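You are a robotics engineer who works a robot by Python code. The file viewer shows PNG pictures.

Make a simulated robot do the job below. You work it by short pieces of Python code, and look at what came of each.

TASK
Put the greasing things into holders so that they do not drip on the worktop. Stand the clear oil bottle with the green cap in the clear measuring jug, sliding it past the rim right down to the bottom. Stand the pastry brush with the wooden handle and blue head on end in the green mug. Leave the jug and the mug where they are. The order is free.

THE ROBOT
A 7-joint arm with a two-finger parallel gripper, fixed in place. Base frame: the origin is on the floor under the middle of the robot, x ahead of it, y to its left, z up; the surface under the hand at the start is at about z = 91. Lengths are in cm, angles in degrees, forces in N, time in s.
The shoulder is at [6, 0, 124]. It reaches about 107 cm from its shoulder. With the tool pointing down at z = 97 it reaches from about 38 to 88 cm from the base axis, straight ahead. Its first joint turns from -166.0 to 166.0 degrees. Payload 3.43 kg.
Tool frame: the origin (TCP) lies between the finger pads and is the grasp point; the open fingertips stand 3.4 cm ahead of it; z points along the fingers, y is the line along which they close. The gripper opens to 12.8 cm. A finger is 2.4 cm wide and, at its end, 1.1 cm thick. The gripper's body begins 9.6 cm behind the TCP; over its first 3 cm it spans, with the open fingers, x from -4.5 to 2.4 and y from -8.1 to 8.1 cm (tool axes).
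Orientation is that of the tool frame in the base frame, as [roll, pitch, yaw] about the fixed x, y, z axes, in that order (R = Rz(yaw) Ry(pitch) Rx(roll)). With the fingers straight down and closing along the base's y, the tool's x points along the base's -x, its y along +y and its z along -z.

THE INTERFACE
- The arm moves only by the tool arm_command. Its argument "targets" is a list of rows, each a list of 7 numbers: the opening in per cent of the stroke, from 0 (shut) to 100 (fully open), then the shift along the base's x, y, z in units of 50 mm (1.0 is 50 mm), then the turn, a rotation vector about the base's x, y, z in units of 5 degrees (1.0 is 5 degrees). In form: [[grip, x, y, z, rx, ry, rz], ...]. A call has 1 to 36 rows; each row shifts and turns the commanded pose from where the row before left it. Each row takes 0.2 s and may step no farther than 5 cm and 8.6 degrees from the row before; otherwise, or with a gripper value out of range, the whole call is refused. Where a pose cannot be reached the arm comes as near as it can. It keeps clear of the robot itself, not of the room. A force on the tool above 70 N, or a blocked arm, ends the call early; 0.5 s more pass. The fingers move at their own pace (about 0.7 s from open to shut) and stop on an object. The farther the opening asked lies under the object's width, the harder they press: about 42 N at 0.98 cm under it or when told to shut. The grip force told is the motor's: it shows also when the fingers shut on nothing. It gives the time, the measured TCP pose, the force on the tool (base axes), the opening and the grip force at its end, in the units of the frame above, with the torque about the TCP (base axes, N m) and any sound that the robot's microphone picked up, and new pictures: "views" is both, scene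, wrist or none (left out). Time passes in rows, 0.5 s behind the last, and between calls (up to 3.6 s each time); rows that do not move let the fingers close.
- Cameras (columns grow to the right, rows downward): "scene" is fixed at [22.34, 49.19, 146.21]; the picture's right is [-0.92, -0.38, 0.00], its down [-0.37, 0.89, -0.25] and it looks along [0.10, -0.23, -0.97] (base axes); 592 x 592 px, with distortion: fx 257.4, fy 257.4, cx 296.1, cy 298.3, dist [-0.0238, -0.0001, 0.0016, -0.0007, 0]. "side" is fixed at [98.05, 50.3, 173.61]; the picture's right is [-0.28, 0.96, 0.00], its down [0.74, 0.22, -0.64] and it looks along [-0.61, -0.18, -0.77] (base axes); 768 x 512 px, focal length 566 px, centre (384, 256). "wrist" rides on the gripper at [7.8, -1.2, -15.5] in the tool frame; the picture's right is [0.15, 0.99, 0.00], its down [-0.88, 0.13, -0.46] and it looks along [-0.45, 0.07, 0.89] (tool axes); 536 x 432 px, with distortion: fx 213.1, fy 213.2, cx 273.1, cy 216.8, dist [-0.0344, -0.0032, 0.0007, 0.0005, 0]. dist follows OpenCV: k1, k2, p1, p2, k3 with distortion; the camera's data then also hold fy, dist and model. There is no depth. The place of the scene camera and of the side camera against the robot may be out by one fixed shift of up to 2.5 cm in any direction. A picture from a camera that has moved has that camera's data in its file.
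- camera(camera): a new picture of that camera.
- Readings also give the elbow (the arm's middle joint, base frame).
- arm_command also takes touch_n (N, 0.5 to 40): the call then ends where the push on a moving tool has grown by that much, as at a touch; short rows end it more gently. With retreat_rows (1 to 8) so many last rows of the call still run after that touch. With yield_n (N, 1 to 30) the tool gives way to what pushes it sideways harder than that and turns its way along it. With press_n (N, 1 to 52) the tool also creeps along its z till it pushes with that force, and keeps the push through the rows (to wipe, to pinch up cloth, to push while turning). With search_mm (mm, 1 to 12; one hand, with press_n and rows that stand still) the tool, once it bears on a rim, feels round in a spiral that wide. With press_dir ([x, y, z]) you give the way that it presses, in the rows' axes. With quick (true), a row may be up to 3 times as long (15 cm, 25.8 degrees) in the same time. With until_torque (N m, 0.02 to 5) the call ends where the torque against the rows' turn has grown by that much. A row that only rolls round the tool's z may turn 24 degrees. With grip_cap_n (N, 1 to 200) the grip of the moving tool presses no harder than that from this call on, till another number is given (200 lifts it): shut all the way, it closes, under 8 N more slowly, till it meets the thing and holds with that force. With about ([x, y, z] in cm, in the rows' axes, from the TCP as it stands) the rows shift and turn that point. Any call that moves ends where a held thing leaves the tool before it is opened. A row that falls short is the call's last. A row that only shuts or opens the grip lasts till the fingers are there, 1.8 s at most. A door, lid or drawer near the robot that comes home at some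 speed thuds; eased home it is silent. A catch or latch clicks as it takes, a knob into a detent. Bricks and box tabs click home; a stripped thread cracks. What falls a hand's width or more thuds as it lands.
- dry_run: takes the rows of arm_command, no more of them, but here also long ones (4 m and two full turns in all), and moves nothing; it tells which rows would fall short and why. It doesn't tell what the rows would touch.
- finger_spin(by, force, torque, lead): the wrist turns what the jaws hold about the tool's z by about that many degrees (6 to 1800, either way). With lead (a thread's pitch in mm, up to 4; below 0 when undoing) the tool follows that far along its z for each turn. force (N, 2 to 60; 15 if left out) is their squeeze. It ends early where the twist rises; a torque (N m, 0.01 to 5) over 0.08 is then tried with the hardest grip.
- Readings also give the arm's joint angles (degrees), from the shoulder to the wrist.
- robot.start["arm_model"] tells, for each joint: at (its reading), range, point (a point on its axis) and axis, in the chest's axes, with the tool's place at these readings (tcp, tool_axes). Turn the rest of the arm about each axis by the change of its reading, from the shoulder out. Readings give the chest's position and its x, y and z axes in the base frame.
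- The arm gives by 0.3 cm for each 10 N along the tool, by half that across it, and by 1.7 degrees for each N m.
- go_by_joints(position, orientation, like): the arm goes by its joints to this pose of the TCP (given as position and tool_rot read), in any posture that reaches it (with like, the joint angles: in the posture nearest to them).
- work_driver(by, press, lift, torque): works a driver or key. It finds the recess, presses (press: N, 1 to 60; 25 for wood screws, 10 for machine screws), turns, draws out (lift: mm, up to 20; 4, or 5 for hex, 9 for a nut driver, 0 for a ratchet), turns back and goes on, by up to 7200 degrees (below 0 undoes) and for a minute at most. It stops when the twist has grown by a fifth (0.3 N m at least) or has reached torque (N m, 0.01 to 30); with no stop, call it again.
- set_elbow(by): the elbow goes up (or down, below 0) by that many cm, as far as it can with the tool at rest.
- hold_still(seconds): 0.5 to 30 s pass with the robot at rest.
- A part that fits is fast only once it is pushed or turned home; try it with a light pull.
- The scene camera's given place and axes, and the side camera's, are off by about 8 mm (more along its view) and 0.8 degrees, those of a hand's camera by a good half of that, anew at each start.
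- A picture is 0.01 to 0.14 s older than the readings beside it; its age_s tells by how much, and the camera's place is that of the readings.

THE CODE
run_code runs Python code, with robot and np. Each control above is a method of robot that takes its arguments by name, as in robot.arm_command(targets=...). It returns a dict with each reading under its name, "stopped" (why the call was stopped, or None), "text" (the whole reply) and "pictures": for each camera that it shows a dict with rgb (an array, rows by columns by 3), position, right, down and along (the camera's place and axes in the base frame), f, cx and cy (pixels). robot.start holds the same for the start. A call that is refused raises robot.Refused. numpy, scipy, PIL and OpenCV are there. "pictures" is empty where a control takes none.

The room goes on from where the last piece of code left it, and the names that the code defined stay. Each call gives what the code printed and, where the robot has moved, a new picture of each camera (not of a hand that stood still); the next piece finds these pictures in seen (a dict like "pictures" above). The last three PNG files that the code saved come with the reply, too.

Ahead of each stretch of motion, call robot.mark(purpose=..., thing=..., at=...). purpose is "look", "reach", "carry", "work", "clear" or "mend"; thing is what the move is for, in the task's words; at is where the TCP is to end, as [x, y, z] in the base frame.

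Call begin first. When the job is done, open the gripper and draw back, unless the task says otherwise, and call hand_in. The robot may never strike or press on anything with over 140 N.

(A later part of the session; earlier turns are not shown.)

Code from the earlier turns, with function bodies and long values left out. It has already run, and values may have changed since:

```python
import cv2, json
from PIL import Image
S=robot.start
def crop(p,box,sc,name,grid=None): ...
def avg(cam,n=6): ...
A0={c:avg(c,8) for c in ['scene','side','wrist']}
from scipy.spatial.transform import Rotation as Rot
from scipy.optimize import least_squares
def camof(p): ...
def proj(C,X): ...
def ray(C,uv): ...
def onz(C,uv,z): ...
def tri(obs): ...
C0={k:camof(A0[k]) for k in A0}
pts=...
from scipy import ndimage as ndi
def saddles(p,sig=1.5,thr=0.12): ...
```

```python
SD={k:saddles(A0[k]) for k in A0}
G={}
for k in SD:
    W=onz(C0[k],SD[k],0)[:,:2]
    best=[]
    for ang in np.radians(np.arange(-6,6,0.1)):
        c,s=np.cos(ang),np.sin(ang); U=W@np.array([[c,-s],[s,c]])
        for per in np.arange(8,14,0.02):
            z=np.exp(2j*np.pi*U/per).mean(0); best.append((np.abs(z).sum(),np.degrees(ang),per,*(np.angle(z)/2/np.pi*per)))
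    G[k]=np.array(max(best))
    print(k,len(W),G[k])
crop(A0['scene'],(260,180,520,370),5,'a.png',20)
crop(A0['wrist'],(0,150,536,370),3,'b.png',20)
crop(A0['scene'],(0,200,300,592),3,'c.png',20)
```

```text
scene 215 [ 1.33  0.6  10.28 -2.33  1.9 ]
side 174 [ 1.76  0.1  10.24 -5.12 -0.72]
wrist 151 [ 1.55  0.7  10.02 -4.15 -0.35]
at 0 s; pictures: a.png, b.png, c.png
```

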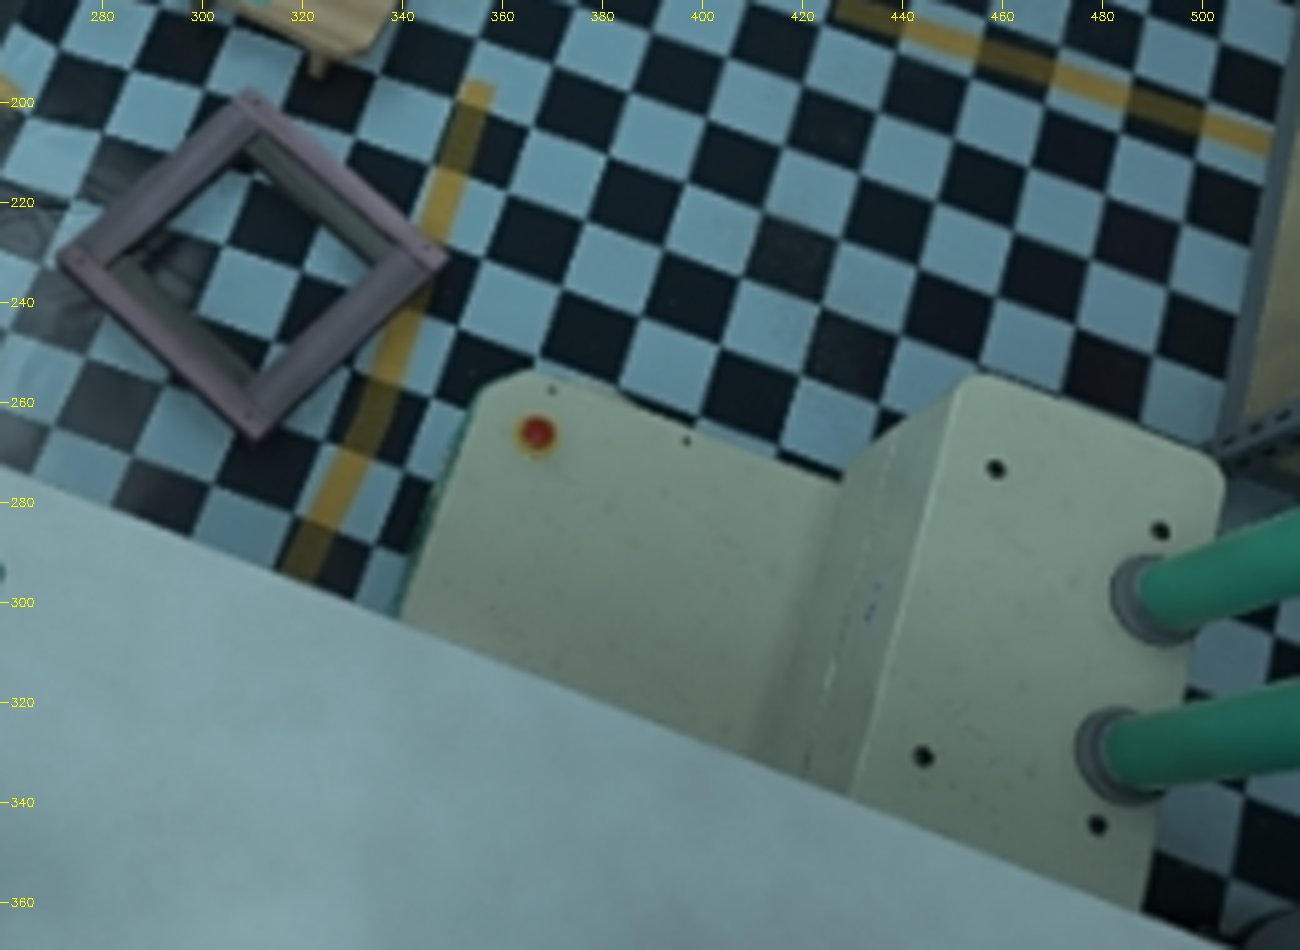

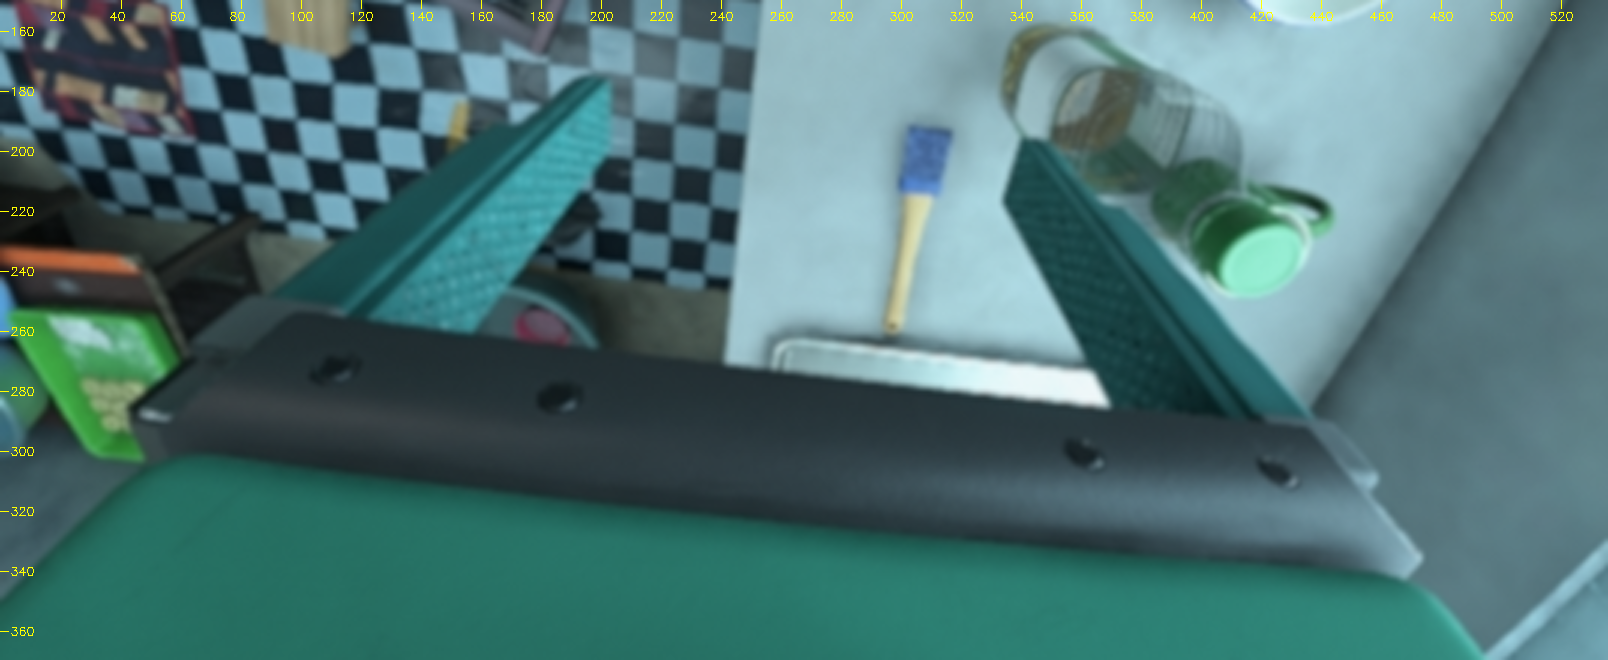

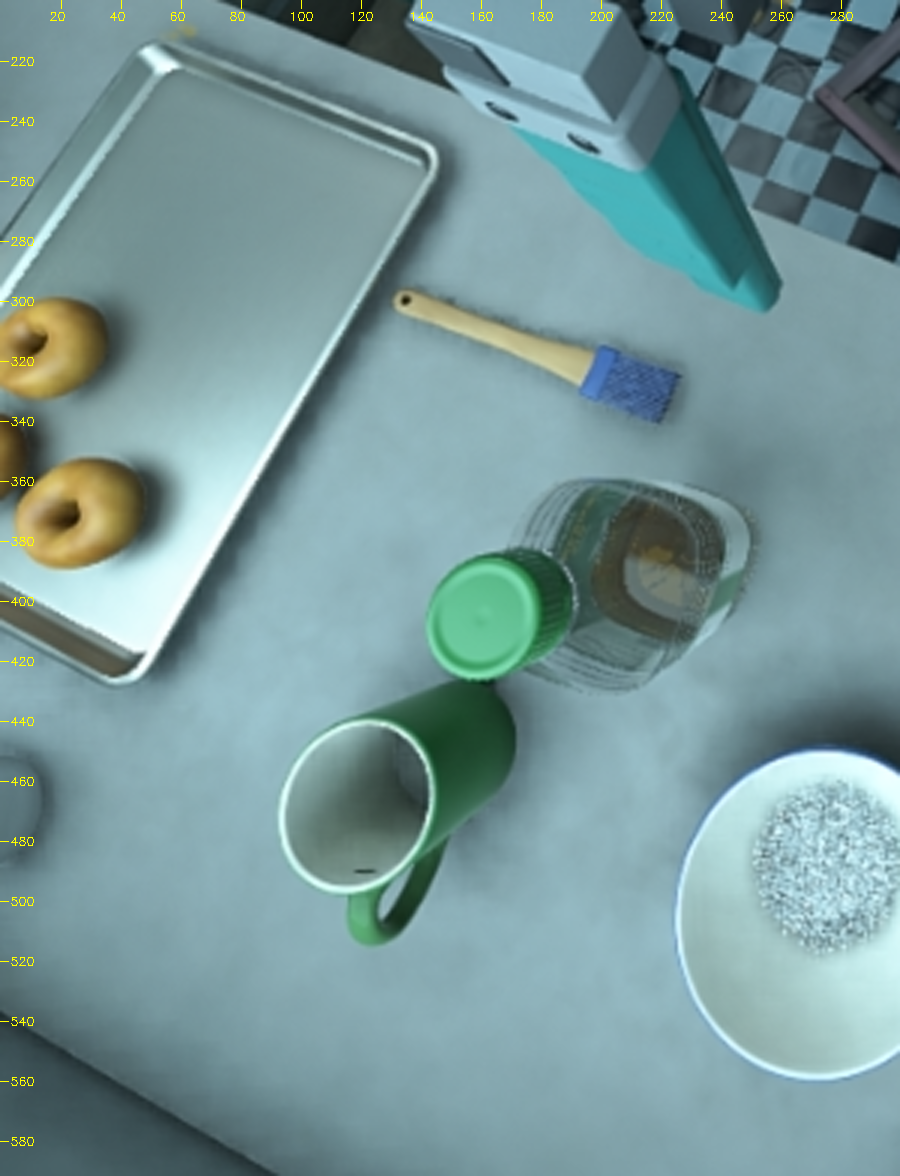

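```python
def darkc(p,uv,r=3):
    g=(p['rgbf'] if 'rgbf' in p else p['rgb'].astype(float)).mean(2)
    x,y=int(round(uv[0])),int(round(uv[1])); w=g[y-r:y+r+1,x-r:x+r+1]
    b=np.median(np.r_[w[0],w[-1],w[:,0],w[:,-1]]); d=np.clip(b-w-0.25*(b-w.min()),0,None)
    yy,xx=np.mgrid[-r:r+1,-r:r+1]
    return np.array([x+(d*xx).sum()/d.sum(),y+(d*yy).sum()/d.sum()])
sh={'s1':dict(scene=(369.9,257.5),side=(268.5,298.2),wrist=(167.25,57.25)),
's2':dict(scene=(396.7,267.5),side=(285.5,264.5),wrist=(166.25,19)),
's3':dict(side=(361.5,320.8),wrist=(235.25,67)),
's4':dict(side=(374.8,285.5),wrist=(237.75,29.5)),
'u1':dict(scene=(458.7,273.1),side=(308.2,183.2)),
'u2':dict(scene=(491.5,285.7),side=(322.8,155.8)),
'u3':dict(scene=(444.1,330.7),side=(384.5,198.8)),
'u4':dict(scene=(478.9,344.5),side=(395.8,169.8))}
for n in sh:
    for k in sh[n]: sh[n][k]=darkc(A0[k],sh[n][k])
for n in ['hole','cap','tip1','tip2','mug']: sh[n]={k:np.array(v) for k,v in pts[n].items()}
sh['tape']=dict(scene=np.array((355.1,196.1)),side=np.array((126.2,344.5)),wrist=np.array((102.75,91)))
sig={n:0.3 for n in sh}; sig.update(tip1=1,tip2=1,mug=1,tape=1,cap=0.5)
T0=np.array(S['position'])
fing=[('wrist',(-1,-1),(203.2,176.5)),('wrist',(1,-1),(203,198.5)),('wrist',(-1,1),(340.3,195.7)),('wrist',(1,1),(333.7,216.5)),
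('scene',(-1,-1),(313,179.5)),('scene',(1,-1),(291.3,172)),('scene',(-1,1),(259.7,293.7)),
('side',(-1,-1),(393.5,96.5)),('side',(1,-1),(389,105)),('side',(1,1),(475.7,120))]
cams=['scene','side','wrist']
def adj(C,v):
    D=dict(C); D['R']=C['R']@Rot.from_rotvec(np.radians(v[3:6])).as_matrix().T; D['c']=C['c']+v[:3]; return D
names=list(sh)
def gridpt(g,ij):
    a=np.radians(g[0]); c,s=np.cos(a),np.sin(a)
    U=ij*np.array([g[1],g[2]])+g[3:5]
    return np.c_[U@np.array([[c,s],[-s,c]]),np.zeros(len(U))]
def res(x,GI,det=False):
    Cs={k:adj(C0[k],x[6*i:6*i+6]) for i,k in enumerate(cams)}
    g=x[18:23]; X=x[23:].reshape(-1,3); r={}
    r['prior']=np.r_[x[0:3]/2,x[3:6]/0.8,x[6:9]/2,x[9:12]/0.8,x[12:15]/0.4,x[15:18]/0.45]
    for n,Xi in zip(names,X):
        r[n]=np.concatenate([(proj(Cs[k],Xi)[0]-uv)/sig[n] for k,uv in sh[n].items()])
    d=dict(zip(names,X))
    r['sym']=np.array([(d[a][1]+d[b][1])/0.3 for a,b in(('s1','s3'),('s2','s4'),('u1','u3'),('u2','u4'))]+[d['tape'][2]/0.3])
    r['fing']=np.concatenate([(proj(Cs[k],T0+[1.15*a,6.4*b,-3.4])[0]-uv)/0.8 for k,(a,b),uv in fing])
    for k,(ij,uv) in GI.items(): r['g'+k]=((proj(Cs[k],gridpt(g,ij))-uv)/0.4).ravel()
    if det: return r,Cs,d
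    return np.concatenate(list(r.values()))
x=np.r_[np.zeros(18),0,10.1,10.1,-4.5,-0.4,np.concatenate([tri([(C0[k],uv) for k,uv in sh[n].items()])[0] for n in names])]
x=least_squares(res,x,args=({},),loss='soft_l1').x
r,Cs,d=res(x,{},True); print(x[:18].reshape(3,6))
for k in SD:
    W=onz(Cs[k],SD[k],0)[:,:2]; 
    for ax in (0,1):
        b=max((abs(np.exp(2j*np.pi*W[:,ax]/per).mean()),per,np.angle(np.exp(2j*np.pi*W[:,ax]/per).mean())/2/np.pi*per) for per in np.arange(9,11,0.01)); print(k,ax,np.array(b))
        if k=='side': x[19+ax]=b[1]; x[21+ax]=b[2]
for it in range(3):
    GI={}
    for k in SD:
        W=onz(Cs[k],SD[k],0)[:,:2]; ij=np.round((W-x[21:23])/x[19:21]); e=np.linalg.norm(proj(Cs[k],gridpt(x[18:23],ij))-SD[k],axis=1)
        m=e<(4,1.5,1)[it]; GI[k]=(ij[m],SD[k][m])
    x=least_squares(res,x,args=(GI,),loss='soft_l1').x
    r,Cs,d=res(x,GI,True)
print(x[:18].reshape(3,6),x[18:23])
for k,v in r.items(): print(k,len(v),np.sqrt((v**2).mean()).round(2),d.get(k,''), v if len(v)<25 else '')
```

```text
[[-0.55 -1.36 -3.27 -0.2   0.33 -0.24]
 [-0.78 -0.84 -1.82  0.11 -0.33 -0.2 ]
 [ 0.29  0.36 -0.1  -0.12 -0.13  0.16]]
scene 0 [ 0.78 10.26 -2.9 ]
scene 1 [ 0.66  9.97 -0.31]
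side 0 [ 0.91 10.12 -3.42]
side 1 [ 0.92  9.97 -0.87]
wrist 0 [ 0.82 10.16 -3.22]
wrist 1 [ 0.68  9.91 -0.26]
[[-0.45 -1.31 -3.31 -0.33  0.56 -0.24]
 [-0.65 -0.84 -2.24  0.07 -0.05 -0.19]
 [ 0.38  0.39 -0.07 -0.21  0.11  0.18]] [ 1.46  9.12  9.93 -2.43 -1.31]
prior 18 0.66  [-0.23 -0.66 -1.65 -0.42  0.7  -0.3  -0.33 -0.42 -1.12  0.08 -0.06 -0.24  0.95  0.97 -0.18 -0.47  0.25  0.39]
s1 6 0.61 [  5.95 -15.77  22.52] [-0.47  0.44 -0.95 -0.48  0.84 -0.15]
s2 6 2.06 [ -8.19 -15.99  22.91] [-0.74  1.22 -4.36 -1.41  1.54  0.03]
s3 4 1.4 [ 5.62 15.77 21.99] [ 0.79  0.15 -2.68  0.02]
s4 4 1.68 [-8.55 15.87 22.39] [ 1.44  0.13 -3.03  0.08]
u1 4 0.18 [-28.56 -13.06  42.38] [ 0.25 -0.16  0.01  0.22]
u2 4 0.08 [-42.9  -13.07  42.46] [ 0.02  0.1  -0.13  0.  ]
u3 4 0.12 [-28.71  13.15  42.3 ] [ 0.    0.13 -0.2  -0.02]
u4 4 0.17 [-43.    13.12  42.4 ] [-0.07  0.22 -0.24 -0.08]
hole 6 0.26 [56.91 48.32 91.73] [ 0.11 -0.51  0.19  0.07  0.3  -0.1 ]
cap 6 0.21 [ 31.44  55.66 118.42] [ 0.26  0.09  0.1   0.01 -0.09  0.4 ]
tip1 6 0.15 [37.23 45.67 91.57] [ 0.09 -0.04 -0.16  0.02  0.3   0.08]
tip2 6 0.23 [36.97 49.06 91.89] [ 0.23  0.25 -0.22 -0.    0.08  0.38]
mug 4 0.34 [ 39.99  71.44 100.3 ] [-0.1   0.42 -0.52  0.11]
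tape 6 0.59 [ 24.41 -64.91   0.05] [ 1.29  0.06  0.03  0.64 -0.08 -0.03]
sym 5 0.24  [ 0.   -0.39  0.3   0.17  0.16]
fing 20 0.45  [ 0.13 -1.3   0.19  0.36 -0.08 -0.24 -0.23  0.6  -0.3  -0.02  0.24 -0.01 -0.26 -0.29  0.45 -0.18  0.87  0.17 -0.62  0.03]
gscene 20 0.81  [-1.08 -0.77  0.07 -0.91 -0.05 -0.48  0.33  0.66  1.01 -0.8   0.59  1.95 -1.34 -0.14 -0.95 -0.16  0.02 -0.01  1.05 -0.05]
gside 12 0.87  [-0.05  1.04  0.4   0.09  0.89 -0.94 -0.69  1.96 -0.29  0.41  0.44 -1.18]
gwrist 12 0.82  [ 0.16  1.25 -1.44  0.37 -0.19  0.33  0.37 -0.3   0.46 -0.99  0.2  -1.62]
at 0 s; pictures: none, as the robot has not moved
```

```python
x=least_squares(res,x,args=({},),loss='soft_l1').x
r,Cs,d=res(x,{},True)
x[18:23]=[0,10.14,9.96,-3.3,-0.6]
for it in range(5):
    GI={}
    for k in SD:
        W=onz(Cs[k],SD[k],0)[:,:2]; ij=np.round((W-x[21:23])/x[19:21]); e=np.linalg.norm(proj(Cs[k],gridpt(x[18:23],ij))-SD[k],axis=1)
        m=e<(5,4,3,2,1.5)[it]; GI[k]=(ij[m],SD[k][m])
    sol=least_squares(res,x,args=(GI,),loss='soft_l1'); x=sol.x
    r,Cs,d=res(x,GI,True)
print(x[:18].reshape(3,6),x[18:23])
for k,v in r.items(): print(k,len(v),np.sqrt((v**2).mean()).round(2),d.get(k,''), v if len(v)<25 else '')
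print(np.sqrt(np.diag(np.linalg.inv(sol.jac.T@sol.jac))))
```

```text
[[-0.49 -1.24 -3.04 -0.26  0.52 -0.24]
 [ 0.05 -0.69 -2.11  0.21  0.1  -0.06]
 [ 0.07  0.45  0.07 -0.2  -0.35 -0.27]] [ 0.3  10.21  9.98 -4.23 -0.9 ]
prior 18 0.63  [-0.24 -0.62 -1.52 -0.32  0.66 -0.3   0.03 -0.35 -1.06  0.26  0.12 -0.07  0.17  1.14  0.18 -0.45 -0.78 -0.6 ]
s1 6 1.02 [  6.05 -15.82  22.05] [-1.48  0.4  -1.64 -0.31  0.57 -0.89]
s2 6 2.13 [ -8.07 -15.98  22.48] [-2.3   1.2  -4.44 -0.53  0.38 -0.53]
s3 4 1.23 [ 6.14 16.08 22.45] [ 0.44  0.18 -2.42 -0.09]
s4 4 2.17 [-7.87 16.15 23.05] [ 0.66  0.2  -4.29 -0.06]
u1 4 0.21 [-28.83 -13.25  41.9 ] [ 0.04 -0.28  0.29  0.09]
u2 4 0.2 [-43.24 -13.26  42.01] [-0.05 -0.23  0.33  0.  ]
u3 4 0.08 [-28.93  13.16  41.96] [-0.04 -0.06  0.13 -0.02]
u4 4 0.16 [-43.25  13.13  42.13] [-0.02 -0.17  0.28  0.01]
hole 6 1.97 [57.24 48.52 91.6 ] [-0.83 -0.06 -0.87 -0.07  4.   -2.4 ]
cap 6 0.28 [ 31.56  55.86 118.4 ] [ 0.03 -0.23  0.63 -0.1  -0.13 -0.06]
tip1 6 0.42 [37.43 45.81 91.41] [-0.23 -0.13 -0.45  0.    0.82 -0.31]
tip2 6 0.32 [37.17 49.21 91.74] [-0.1   0.09 -0.52  0.    0.58 -0.07]
mug 4 0.26 [ 40.14  71.77 100.25] [-0.08  0.32 -0.4   0.08]
tape 6 0.46 [ 24.69 -64.76   0.  ] [ 0.96 -0.03 -0.11 -0.03  0.38  0.46]
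sym 5 0.52  [ 0.88  0.56 -0.28 -0.43  0.01]
fing 20 1.0  [ 0.65  0.53  0.99  1.66 -1.42 -0.02 -1.26  0.45 -0.25  1.03  0.56  1.14  0.61 -0.71  0.92 -1.39  1.35 -1.19 -0.99 -1.13]
gscene 298 1.04  
gside 260 0.98  
gwrist 210 1.27  
[0.07 0.07 0.13 0.04 0.05 0.14 0.19 0.19 0.18 0.05 0.05 0.14 0.07 0.07 0.13 0.06 0.06 0.14 0.15 0.01 0.01 0.15 0.09 0.24 0.22 0.39 0.26 0.22 0.41 0.19 0.14
 0.35 0.22 0.15 0.37 0.33 0.18 0.35 0.4  0.2  0.39 0.31 0.15 0.38 0.39 0.18 0.43 0.11 0.12 0.13 0.08 0.1  0.12 0.15 0.15 0.27 0.15 0.15 0.27 0.17 0.17 0.22
 0.39 0.4  0.29]
at 0 s; pictures: none, as the robot has not moved
```

```python
# shared floor corners, free in the plane
FL={}
for k in SD:
    W=onz(Cs[k],SD[k],0)[:,:2]; ij=np.round((W-x[21:23])/x[19:21]); e=np.linalg.norm(proj(Cs[k],gridpt(x[18:23],ij))-SD[k],axis=1)
    for a,uv,ee in zip(ij,SD[k],e):
        if ee<3: FL.setdefault(tuple(a),{})[k]=uv
FL={a:o for a,o in FL.items() if len(o)>1}; print(len(FL))
keys=list(FL); M={k:np.array([k in FL[a] for a in keys]) for k in cams}; UV={k:np.array([FL[a].get(k,(300,300)) for a in keys],float) for k in cams}
sh['s1']['side']=np.array((268.5,298.2)); sh['s2']['side']=np.array((285.5,264.5))
print({n:sh[n] for n in ['s1','s2','s3','s4']})
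for n,k,v in [('s3','wrist',(235.25,67)),('s4','wrist',(237.75,29.5)),('s2','wrist',(166.25,19)),('s1','wrist',(167.25,57.25)),('s2','scene',(396.7,267.5)),('s1','scene',(369.9,257.5)),('s3','side',(361.5,320.8)),('s4','side',(374.8,285.5))]: sh[n][k]=np.array(v)
def res2(x,det=False):
    r,Cs,d=res(x,GI,True)
    for k in cams: r['g'+k]=r['g'+k]*0.15
    Wk={k:onz(Cs[k],UV[k],0) for k in cams}; w={'scene':1,'side':3,'wrist':1}
    Wm=sum(Wk[k]*(M[k]*w[k])[:,None] for k in cams)/sum(M[k]*w[k] for k in cams)[:,None]
    for k in cams: r['f'+k]=((proj(Cs[k],Wm[M[k]])-UV[k][M[k]])/0.2).ravel()
    if det: return r,Cs,d
    return np.concatenate(list(r.values()))
sol=least_squares(res2,x,loss='soft_l1'); x=sol.x; r,Cs,d=res2(x,True)
print(x[:18].reshape(3,6),x[18:23])
for k,v in r.items(): print(k,len(v),np.sqrt((v**2).mean()).round(2),d.get(k,''), v if len(v)<25 else '')
def enh(p,box,sc,name,grid=10,gain=6):
    g=p['rgbf'].mean(2) if 'rgbf' in p else p['rgb'].astype(float).mean(2)
    h=np.clip(128+gain*(g-ndi.median_filter(g,9)),0,255)
    return crop(np.dstack([h]*3).astype(np.uint8),box,sc,name,grid)
enh(A0['scene'],(305,370,445,490),8,'a.png'); enh(A0['side'],(480,100,580,220),8,'b.png'); enh(A0['wrist'],(330,0,460,105),8,'c.png');
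```

```text
146
{'s1': {'scene': array([370.28, 257.13]), 'side': array([268.5, 298.2]), 'wrist': array([166.87,  57.46])}, 's2': {'scene': array([397.32, 266.34]), 'side': array([285.5, 264.5]), 'wrist': array([164.81,  19.63])}, 's3': {'side': array([361.65, 321.21]), 'wrist': array([236.29,  67.29])}, 's4': {'side': array([374.8 , 285.66]), 'wrist': array([239.23,  30.15])}}
[[-0.6  -1.33 -3.25 -0.28  0.3  -0.32]
 [-0.4  -0.95 -1.89  0.18 -0.19 -0.18]
 [ 0.23  0.45 -0.03 -0.19 -0.26 -0.01]] [ 0.29 10.19  9.96 -3.85 -0.88]
prior 18 0.63  [-0.3  -0.67 -1.62 -0.35  0.38 -0.4  -0.2  -0.48 -0.95  0.22 -0.24 -0.23  0.57  1.13 -0.08 -0.42 -0.59 -0.02]
s1 6 0.13 [  6.28 -15.71  22.02] [ 0.02  0.04 -0.22 -0.05  0.2  -0.05]
s2 6 0.5 [ -8.09 -15.69  22.18] [ 0.81  0.32  0.19  0.2  -0.63  0.49]
s3 4 0.18 [ 6.08 15.77 21.97] [ 0.14  0.06 -0.32 -0.03]
s4 4 0.09 [-8.27 15.76 21.94] [-0.15  0.    0.08 -0.05]
u1 4 0.19 [-28.53 -13.19  41.73] [ 0.12 -0.25  0.21  0.14]
u2 4 0.1 [-42.93 -13.19  41.76] [ 0.01 -0.12  0.15  0.03]
u3 4 0.02 [-28.6   13.16  41.77] [-0.03  0.01  0.03 -0.02]
u4 4 0.05 [-42.92  13.15  41.85] [-0.02 -0.04  0.08 -0.01]
hole 6 0.72 [57.21 48.34 91.68] [-0.65 -0.17 -0.2  -0.04  0.31 -1.58]
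cap 6 0.75 [ 31.49  55.7  118.41] [-0.48  0.08  0.67 -0.65 -1.31 -0.71]
tip1 6 0.16 [37.44 45.7  91.45] [-0.23 -0.01 -0.15 -0.03  0.13 -0.26]
tip2 6 0.15 [37.19 49.1  91.78] [-0.09  0.27 -0.19 -0.05 -0.08  0.02]
mug 4 0.33 [ 40.16  71.56 100.24] [-0.09  0.4  -0.5   0.1 ]
tape 6 0.41 [ 24.98 -64.77   0.02] [ 0.94 -0.01  0.    0.23  0.09  0.23]
sym 5 0.17  [ 0.2   0.26 -0.1  -0.15  0.06]
fing 20 0.86  [-0.25 -1.09 -0.02  0.37 -1.05 -0.68 -1.08  0.01 -1.21  0.36 -0.61  0.51 -0.86 -0.16  1.45 -1.03  1.91 -0.69 -0.02 -0.74]
gscene 298 0.16  
gside 260 0.18  
gwrist 210 0.24  
fscene 278 0.26  
fside 258 0.2  
fwrist 154 0.44
at 0 s; pictures: a.png, b.png, c.png
```

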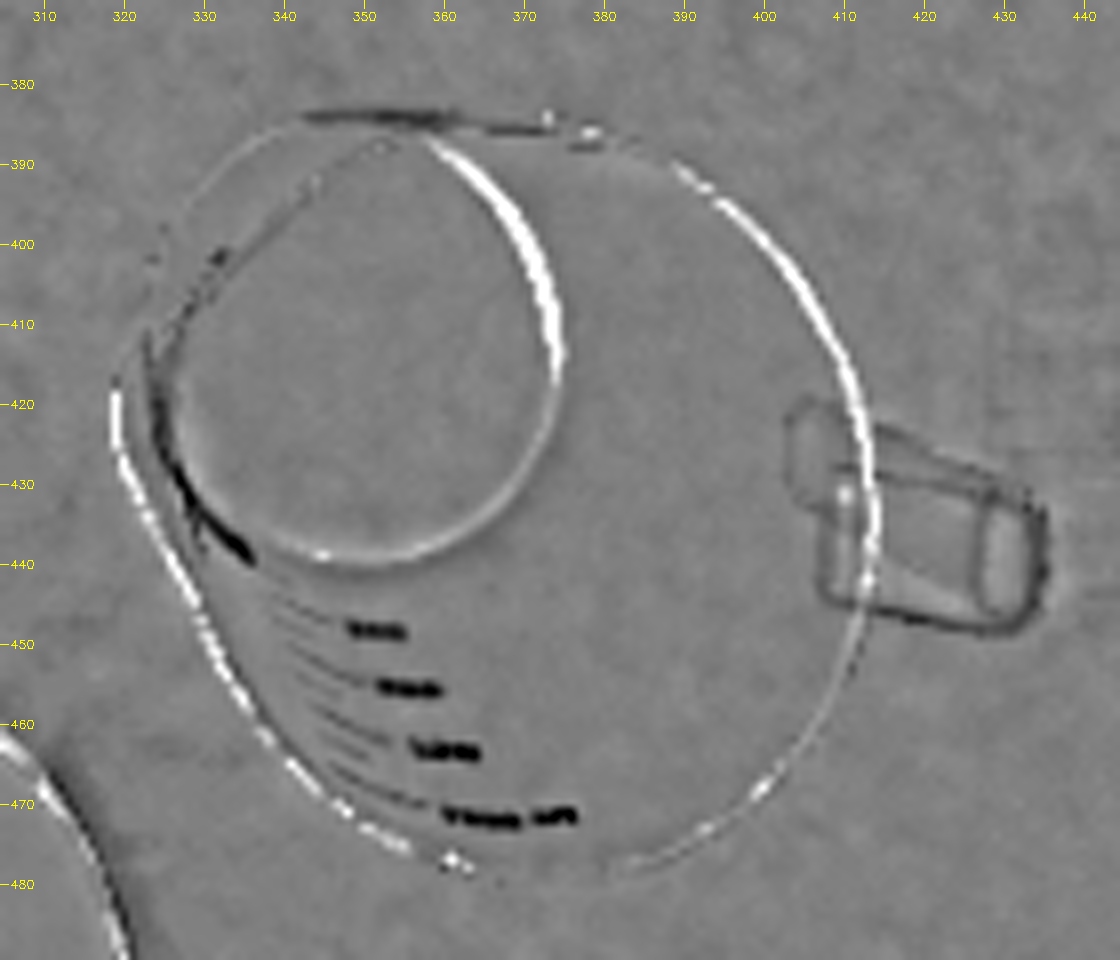

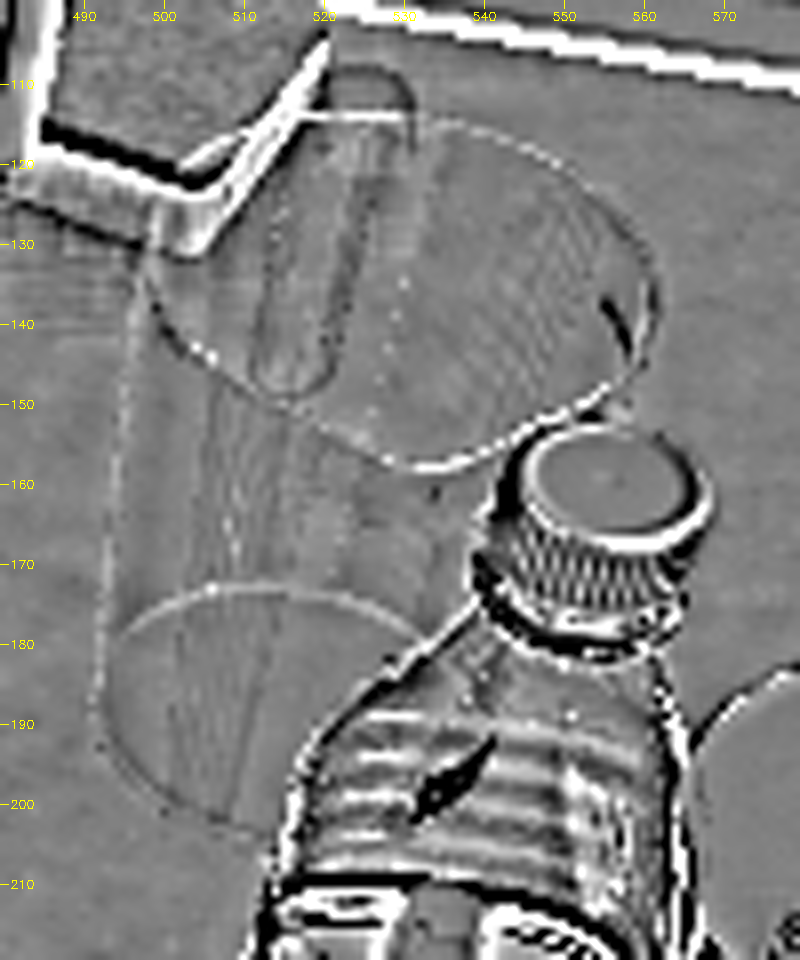

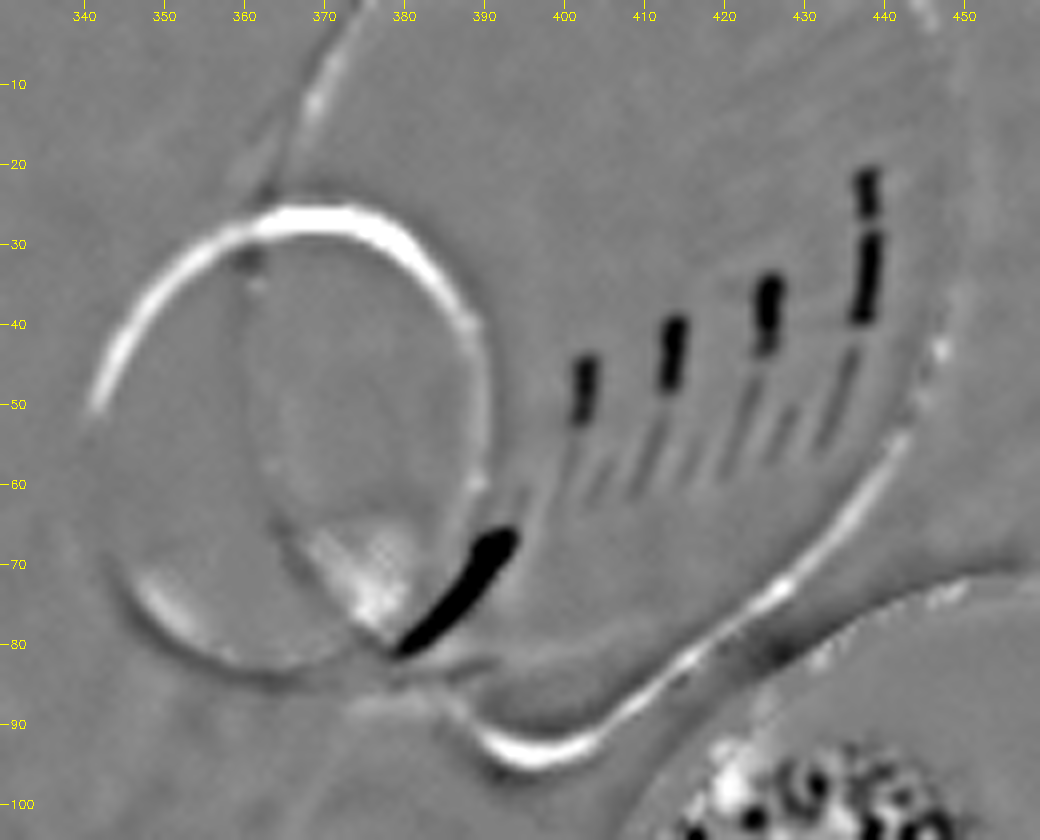

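```python
def px(box,sc,l): return np.array(l,float)/sc+np.array(box[:2])-0.5
def fitcirc(obs,z0):
    def f(v):
        return np.concatenate([np.linalg.norm(onz(C,uv,v[2])[:,:2]-v[:2],axis=1)-v[3] for C,uv in obs])
    W=onz(obs[0][0],obs[0][1],z0); s=least_squares(f,[*W[:,:2].mean(0),z0,4],loss='soft_l1',f_scale=0.1)
    return s.x,np.sqrt((s.fun**2).mean()).round(3)
rim_sc=px((305,370),8,[(680,172),(725,205),(780,258),(825,330),(860,420),(874,510),(865,600),(830,700),(762,790),(705,828),(630,865),(452,860),(400,843),(345,810),(520,131),(590,136)])
rim_si=px((480,100),8,[(190,165),(240,135),(350,116),(450,123),(555,162),(620,215),(653,290),(640,362),(150,270),(165,325)])
rim_wr=px((330,0),8,[(365,10),(315,100),(245,330),(265,480),(940,350),(900,445),(850,515),(775,592),(925,20),(968,180)])
print('jug rim',fitcirc([(Cs['scene'],rim_sc),(Cs['side'],rim_si),(Cs['wrist'],rim_wr)],105))
bot_sc=px((305,370),8,[(435,148),(490,190),(535,265),(557,350),(545,430),(490,510),(410,550),(325,555),(180,430)])
bot_si=px((480,100),8,[(130,630),(170,603),(215,590),(290,590),(360,607),(410,635)])
bot_wr=px((330,0),8,[(98,400),(150,305),(220,243),(320,218),(410,255),(470,325),(483,400),(478,482),(260,665)])
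print('jug bottom',fitcirc([(Cs['scene'],bot_sc),(Cs['side'],bot_si),(Cs['wrist'],bot_wr)],91.5))
mug_sc=px((80,270),5,[(215,855),(290,885),(321,970),(305,1055),(245,1115),(170,1134),(100,1100),(70,1010),(90,930),(145,872)])
mug_si=px((430,90),4,[(770,787),(840,805),(885,850),(897,895),(875,935),(820,951),(755,935),(705,890),(693,845),(720,800)])
print('mug rim',fitcirc([(Cs['scene'],mug_sc),(Cs['side'],mug_si)],100))
cap_sc=px((80,270),5,[(415,581),(480,610),(499,675),(470,750),(395,783),(330,750),(311,685),(345,612)])
cap_si=px((430,90),4,[(500,251),(540,263),(554,290),(535,312),(505,316),(470,305),(455,278),(470,257)])
cap_wr=px((250,140),5,[(875,426),(915,440),(922,470),(890,520),(835,543),(790,525),(785,490),(820,445)])
print('cap',fitcirc([(Cs['scene'],cap_sc),(Cs['side'],cap_si),(Cs['wrist'],cap_wr)],118))
def circ(c,r,z,n=60):
    t=np.linspace(0,2*np.pi,n); return np.c_[c[0]+r*np.cos(t),c[1]+r*np.sin(t),np.full(n,z)]
def sup(c,a,b,ang,z,e=4,n=80):
    t=np.linspace(0,2*np.pi,n); u=a*np.sign(np.cos(t))*np.abs(np.cos(t))**(2/e); v=b*np.sign(np.sin(t))*np.abs(np.sin(t))**(2/e)
    A=np.radians(ang); return np.c_[c[0]+u*np.cos(A)-v*np.sin(A),c[1]+u*np.sin(A)+v*np.cos(A),np.full(n,z)]
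def over(p,C,box,sc,name,curves,grid=20):
    c=crop(p,box,sc,name,grid)
    cols=[(255,0,0),(255,0,255),(255,160,0),(0,0,255)]
    for i,cu in enumerate(curves):
        uv=(proj(C,cu)-np.array(box[:2])+.5)*sc
        if len(uv)==1: cv2.circle(c,tuple(int(v) for v in uv[0]),3,cols[i%4],-1)
        else: cv2.polylines(c,[np.round(uv*16).astype(np.int32)],False,cols[i%4],1,cv2.LINE_AA,4)
    Image.fromarray(c).save(name)
bc=(31.5,55.7)
cur=[sup(bc,3.8,3.8,0,z) for z in(91.5,97,104,110)]+[circ(bc,1.9,z) for z in (118.3,115.9)]+[circ((40.2,71.6),4,z) for z in (91,100.2)]
over(A0['scene'],Cs['scene'],(130,340,270,450),8,'a.png',cur)
over(A0['side'],Cs['side'],(480,140,680,370),5,'b.png',cur)
over(A0['wrist'],Cs['wrist'],(320,145,450,260),8,'c.png',cur)
```

```text
jug rim (array([  9.15,  51.87, 105.44,   5.87]), np.float64(0.082))
jug bottom (array([ 9.02, 51.83, 91.32,  4.65]), np.float64(0.09))
mug rim (array([ 40.12,  71.5 , 100.34,   3.78]), np.float64(0.072))
cap (array([ 31.52,  55.71, 118.41,   1.72]), np.float64(0.087))
at 0 s; pictures: a.png, b.png, c.png
```

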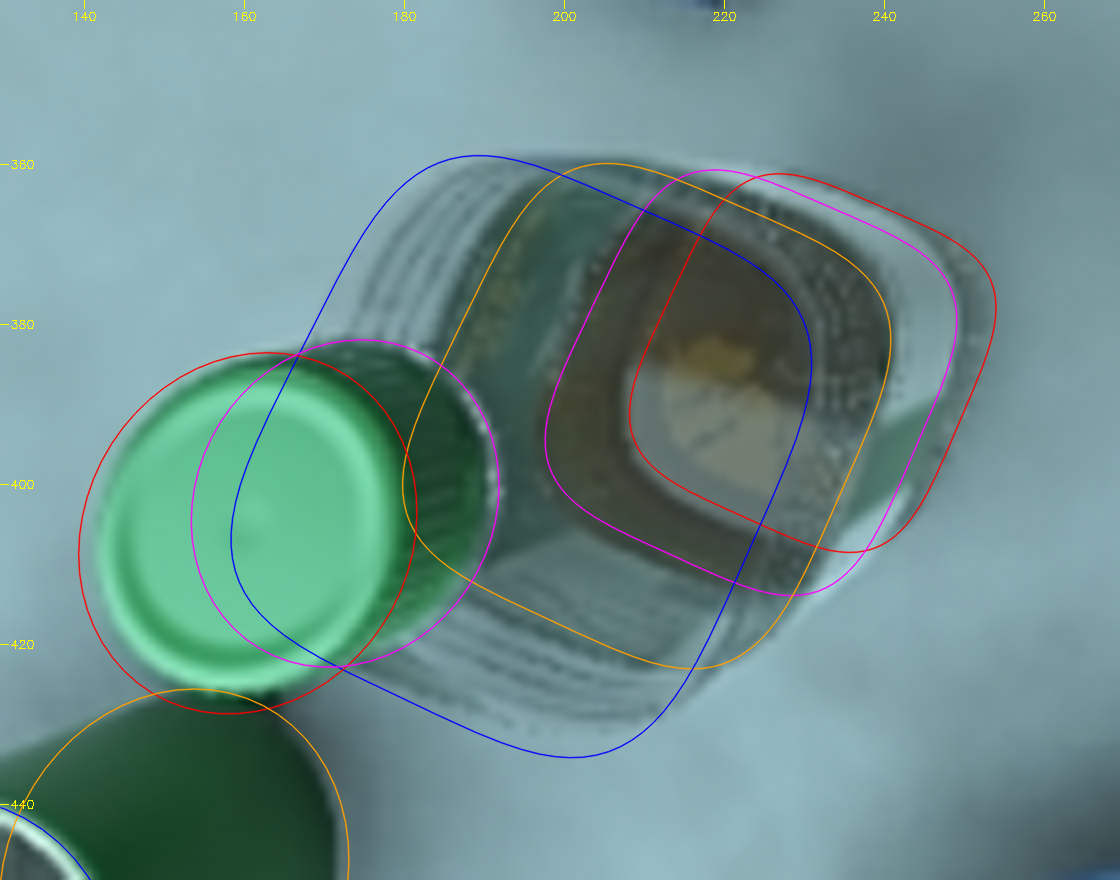

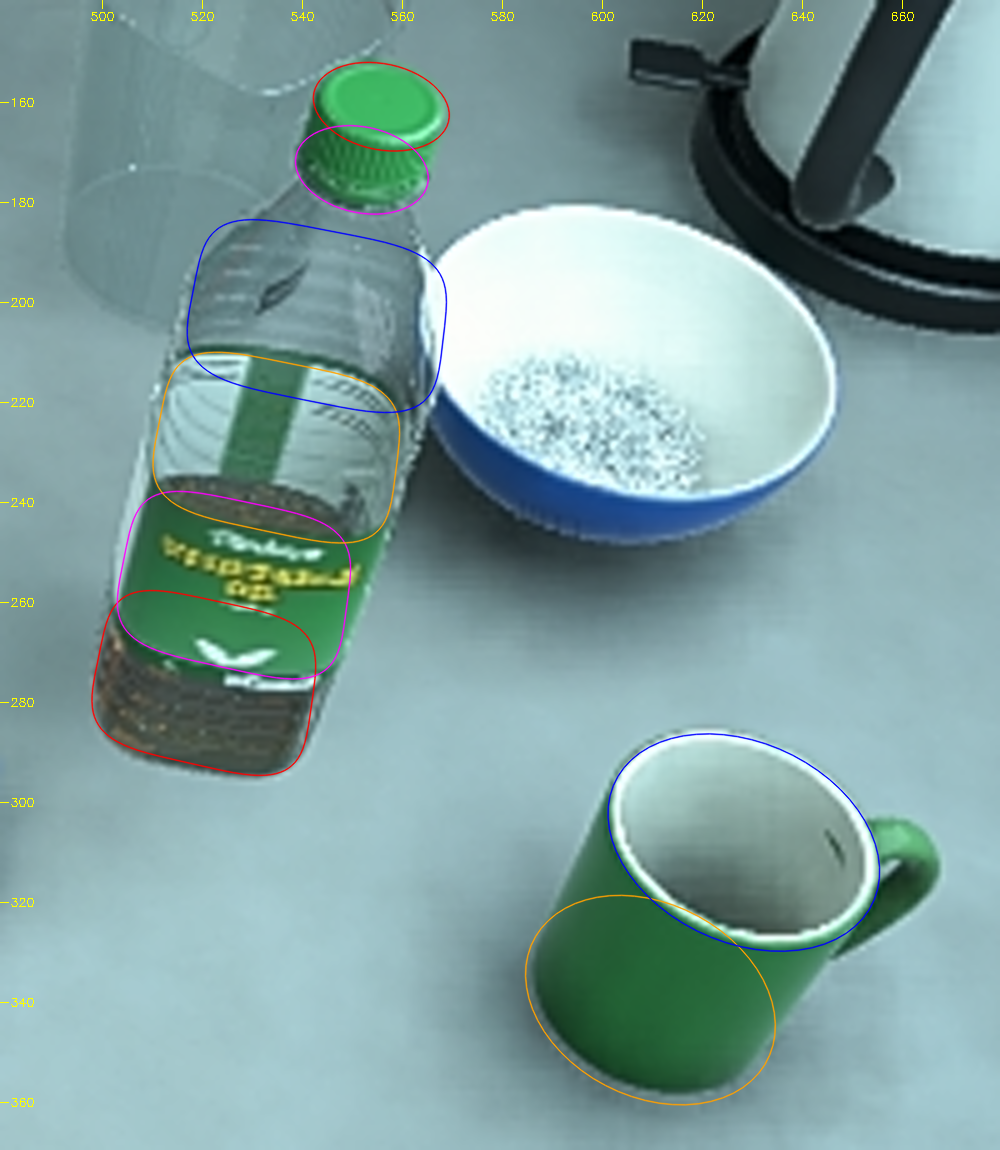

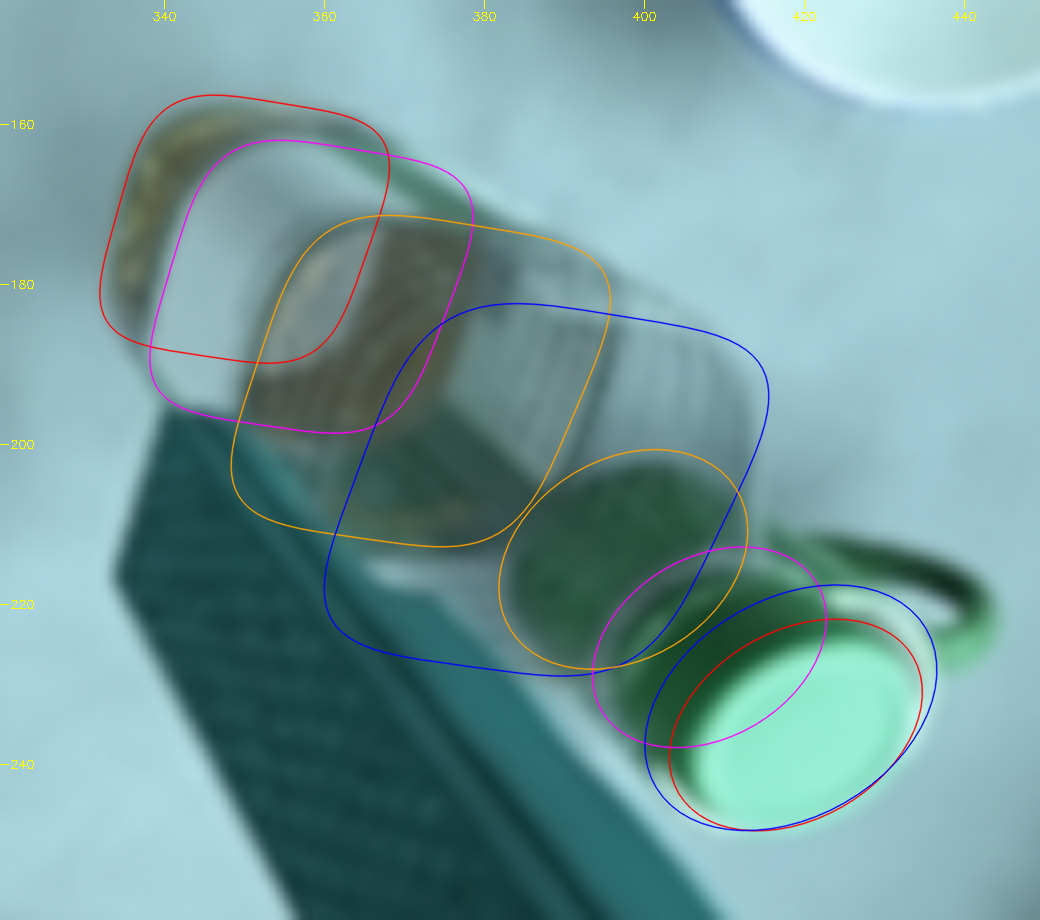

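```python
from scipy.interpolate import CubicSpline, PchipInterpolator
from scipy.spatial.transform import Slerp
last=S
def pose(r=None):
    r=r or last; return np.array(r['position'],float),Rot.from_euler('xyz',r['tool_rot'],degrees=True)
def torows(Ps,Rs,gs,p0,R0):
    rows=[]
    for p,R,g in zip(Ps,Rs,gs):
        rows.append([float(g),*map(float,(np.array(p)-p0)/5),*map(float,(R*R0.inv()).as_rotvec(degrees=True)/5)]); p0=np.array(p,float);R0=R
    return rows
def ease(n,a=0.3):
    t=np.linspace(0,1,1001); v=np.minimum(1,np.minimum(t,1-t)/a); v=0.5-0.5*np.cos(np.pi*v); s=np.cumsum(v); s=(s-s[0])/(s[-1]-s[0])
    return np.interp(np.arange(1,n+1)/n,t,s)
def rounded(W,rad):
    W=[np.array(w,float) for w in W]; out=[W[0]]
    for i in range(1,len(W)-1):
        a,b,c=W[i-1],W[i],W[i+1]; rr=rad[i-1] if hasattr(rad,'__len__') else rad
        la,lc=np.linalg.norm(a-b),np.linalg.norm(c-b)
        p=b+(a-b)/la*min(rr,la*(1 if i==1 else .5)); q=b+(c-b)/lc*min(rr,lc*(1 if i==len(W)-2 else .5))
        for t in np.linspace(0,1,20): out.append((1-t)**2*p+2*t*(1-t)*b+t*t*q)
    out.append(W[-1]); out=np.array(out); s=np.r_[0,np.cumsum(np.linalg.norm(np.diff(out,axis=0),axis=1))]
    return (lambda u: np.c_[[np.interp(u*s[-1],s,out[:,j]) for j in range(3)]].T),s[-1]
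def show(r):
    print({k:r[k] for k in r if k not in('text','pictures','chest position','chest axes')})
def cmd(rows,**kw):
    global last
    last=robot.arm_command(targets=rows,**kw); show(last); return last
Rdown=Rot.from_euler('xyz',[180,0,180],degrees=True)
Ry=lambda a:Rot.from_euler('y',a,degrees=True); Rz=lambda a:Rot.from_euler('z',a,degrees=True)
p0,R0=pose()
for a,yaw in((45,0),(45,45),(35,45),(40,70)):
    Rg=Rz(2.7)*Ry(a)*Rdown; Rp=Rz(yaw)*Ry(a-90)*Rdown
    Ps=[(31.5,55.7,124),(31.5,55.7,119.4),(31.5,55.7,136),(9.1,51.85,136),(9.1,51.85,119.7),(9.1,51.85,125),(30,50,122),(55,48.2,100),(55,48.2,94.4),(55,48.2,110),(40,70,122),(39,70,109)]
    Rs=[Rdown]*7+[Rg]*3+[Rp]*2
    dr=robot.dry_run(targets=torows(Ps,Rs,[50]*12,p0,R0)); print(a,yaw,Rg.apply([0,0,1]),Rp.apply([0,0,1]),dr['text'])
print('wall',onz(Cs['scene'],[(0,537),(90,591)],91),onz(Cs['side'],[(735,200),(765,400)],91))
print('kettle',onz(Cs['side'],[(665,180)],92),onz(Cs['side'],[(705,88)],114))
print('tray',onz(Cs['side'],[(450,403),(390,390),(640,457)],93.3),onz(Cs['scene'],[(120,298),(145,255),(48,420)],93.3))
```

```text
45 0 [-0.71 -0.03 -0.71] [ 0.71  0.   -0.71] would fall short: row 8, 9, 10 (row 8: joint 6 at its end (1 is at the shoulder); short by 0.9 cm and 1.0 degrees; another posture of the arm reaches the last pose)
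45 45 [-0.71 -0.03 -0.71] [ 0.5   0.5  -0.71] would fall short: row 8, 9, 10 (row 8: joint 6 at its end (1 is at the shoulder); short by 0.9 cm and 1.0 degrees; another posture of the arm reaches the last pose)
35 45 [-0.57 -0.03 -0.82] [ 0.58  0.58 -0.57] every row is in reach
40 70 [-0.64 -0.03 -0.77] [ 0.26  0.72 -0.64] every row is in reach
wall [[58.02 94.58 91.  ]
 [39.16 94.66 91.  ]] [[-0.34 94.83 91.  ]
 [44.69 94.88 91.  ]]
kettle [[-1.3 81.  92. ]] [[ -0.68  79.61 114.  ]]
tray [[59.77 48.7  93.3 ]
 [60.25 39.6  93.3 ]
 [60.25 75.73 93.3 ]] [[59.   49.14 93.3 ]
 [59.15 39.14 93.3 ]
 [59.17 73.8  93.3 ]]
at 0 s; pictures: scene, wrist, side
```

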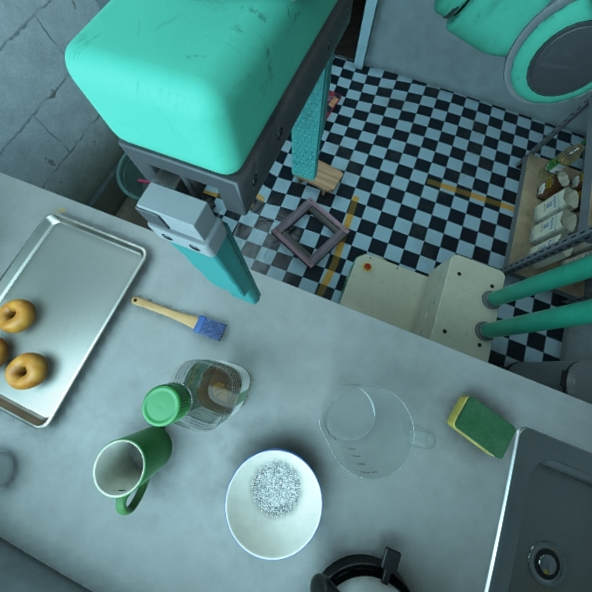

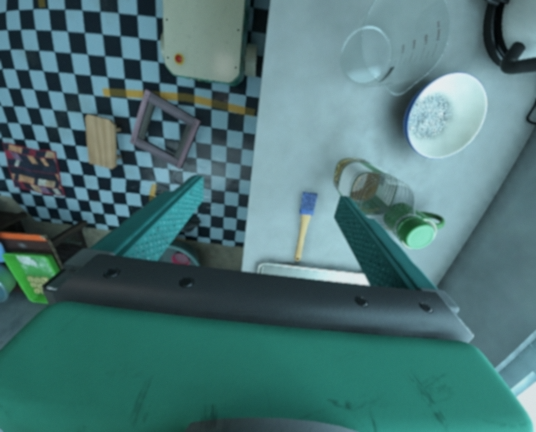

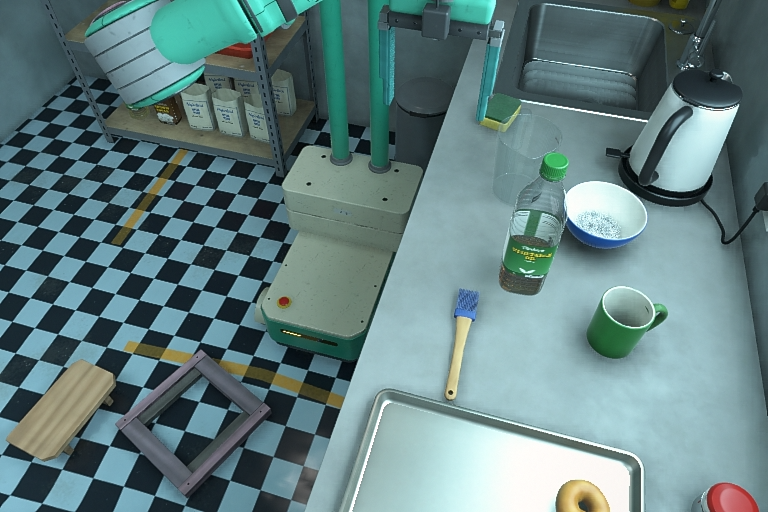

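```python
def go(W,n,g0,g1=None,R1=None,rad=5,a=0.35,start=None,**kw):
    global CP,CR
    p0,R0=start or (CP,CR)
    f,L=rounded([p0]+list(W),rad); u=ease(n,a); Ps=f(u)
    R1=R0 if R1 is None else R1
    Rs=Slerp([0,1],Rot.concatenate([R0,R1]))(np.clip(u,0,1))
    gs=np.full(n,g0) if g1 is None else g0+(g1-g0)*u
    r=cmd(torows(Ps,[Rs[i] for i in range(n)],gs,p0,R0),**kw)
    CP,CR=(Ps[-1],R1) if not r['stopped'] else pose(r)
    return r
CP,CR=pose(S)
robot.mark(purpose='reach',thing='clear oil bottle with the green cap',at=[31.5,55.7,119.5])
r1=go([(31.2,54,124.4),(31.5,55.7,123)],8,100,55,R1=Rdown,rad=4)
A1={c:avg(c,4) for c in cams}
print(A1['wrist']['position'])
```

```text
{'stopped': None, 'time': 2.0, 'position': [31.29, 55.48, 122.98], 'tool_rot': [-179.7, 0.2, -179.9], 'wrist_force': [-0.3, -0.6, 0.2], 'moment': [-0.02, 0.0, 0.01], 'gripper_width': 7.19, 'grip_force': 0.0, 'joint angles': [-23.0, 108.1, -77.8, 85.8, -72.4, 103.2, -67.3], 'elbow': [42.28, 19.75, 138.52], "joints allow a turn about the tool's z of": [110.0, -100.0]}
[ 23.63  54.35 138.4 ]
at 2 s; pictures: scene, wrist, side
```

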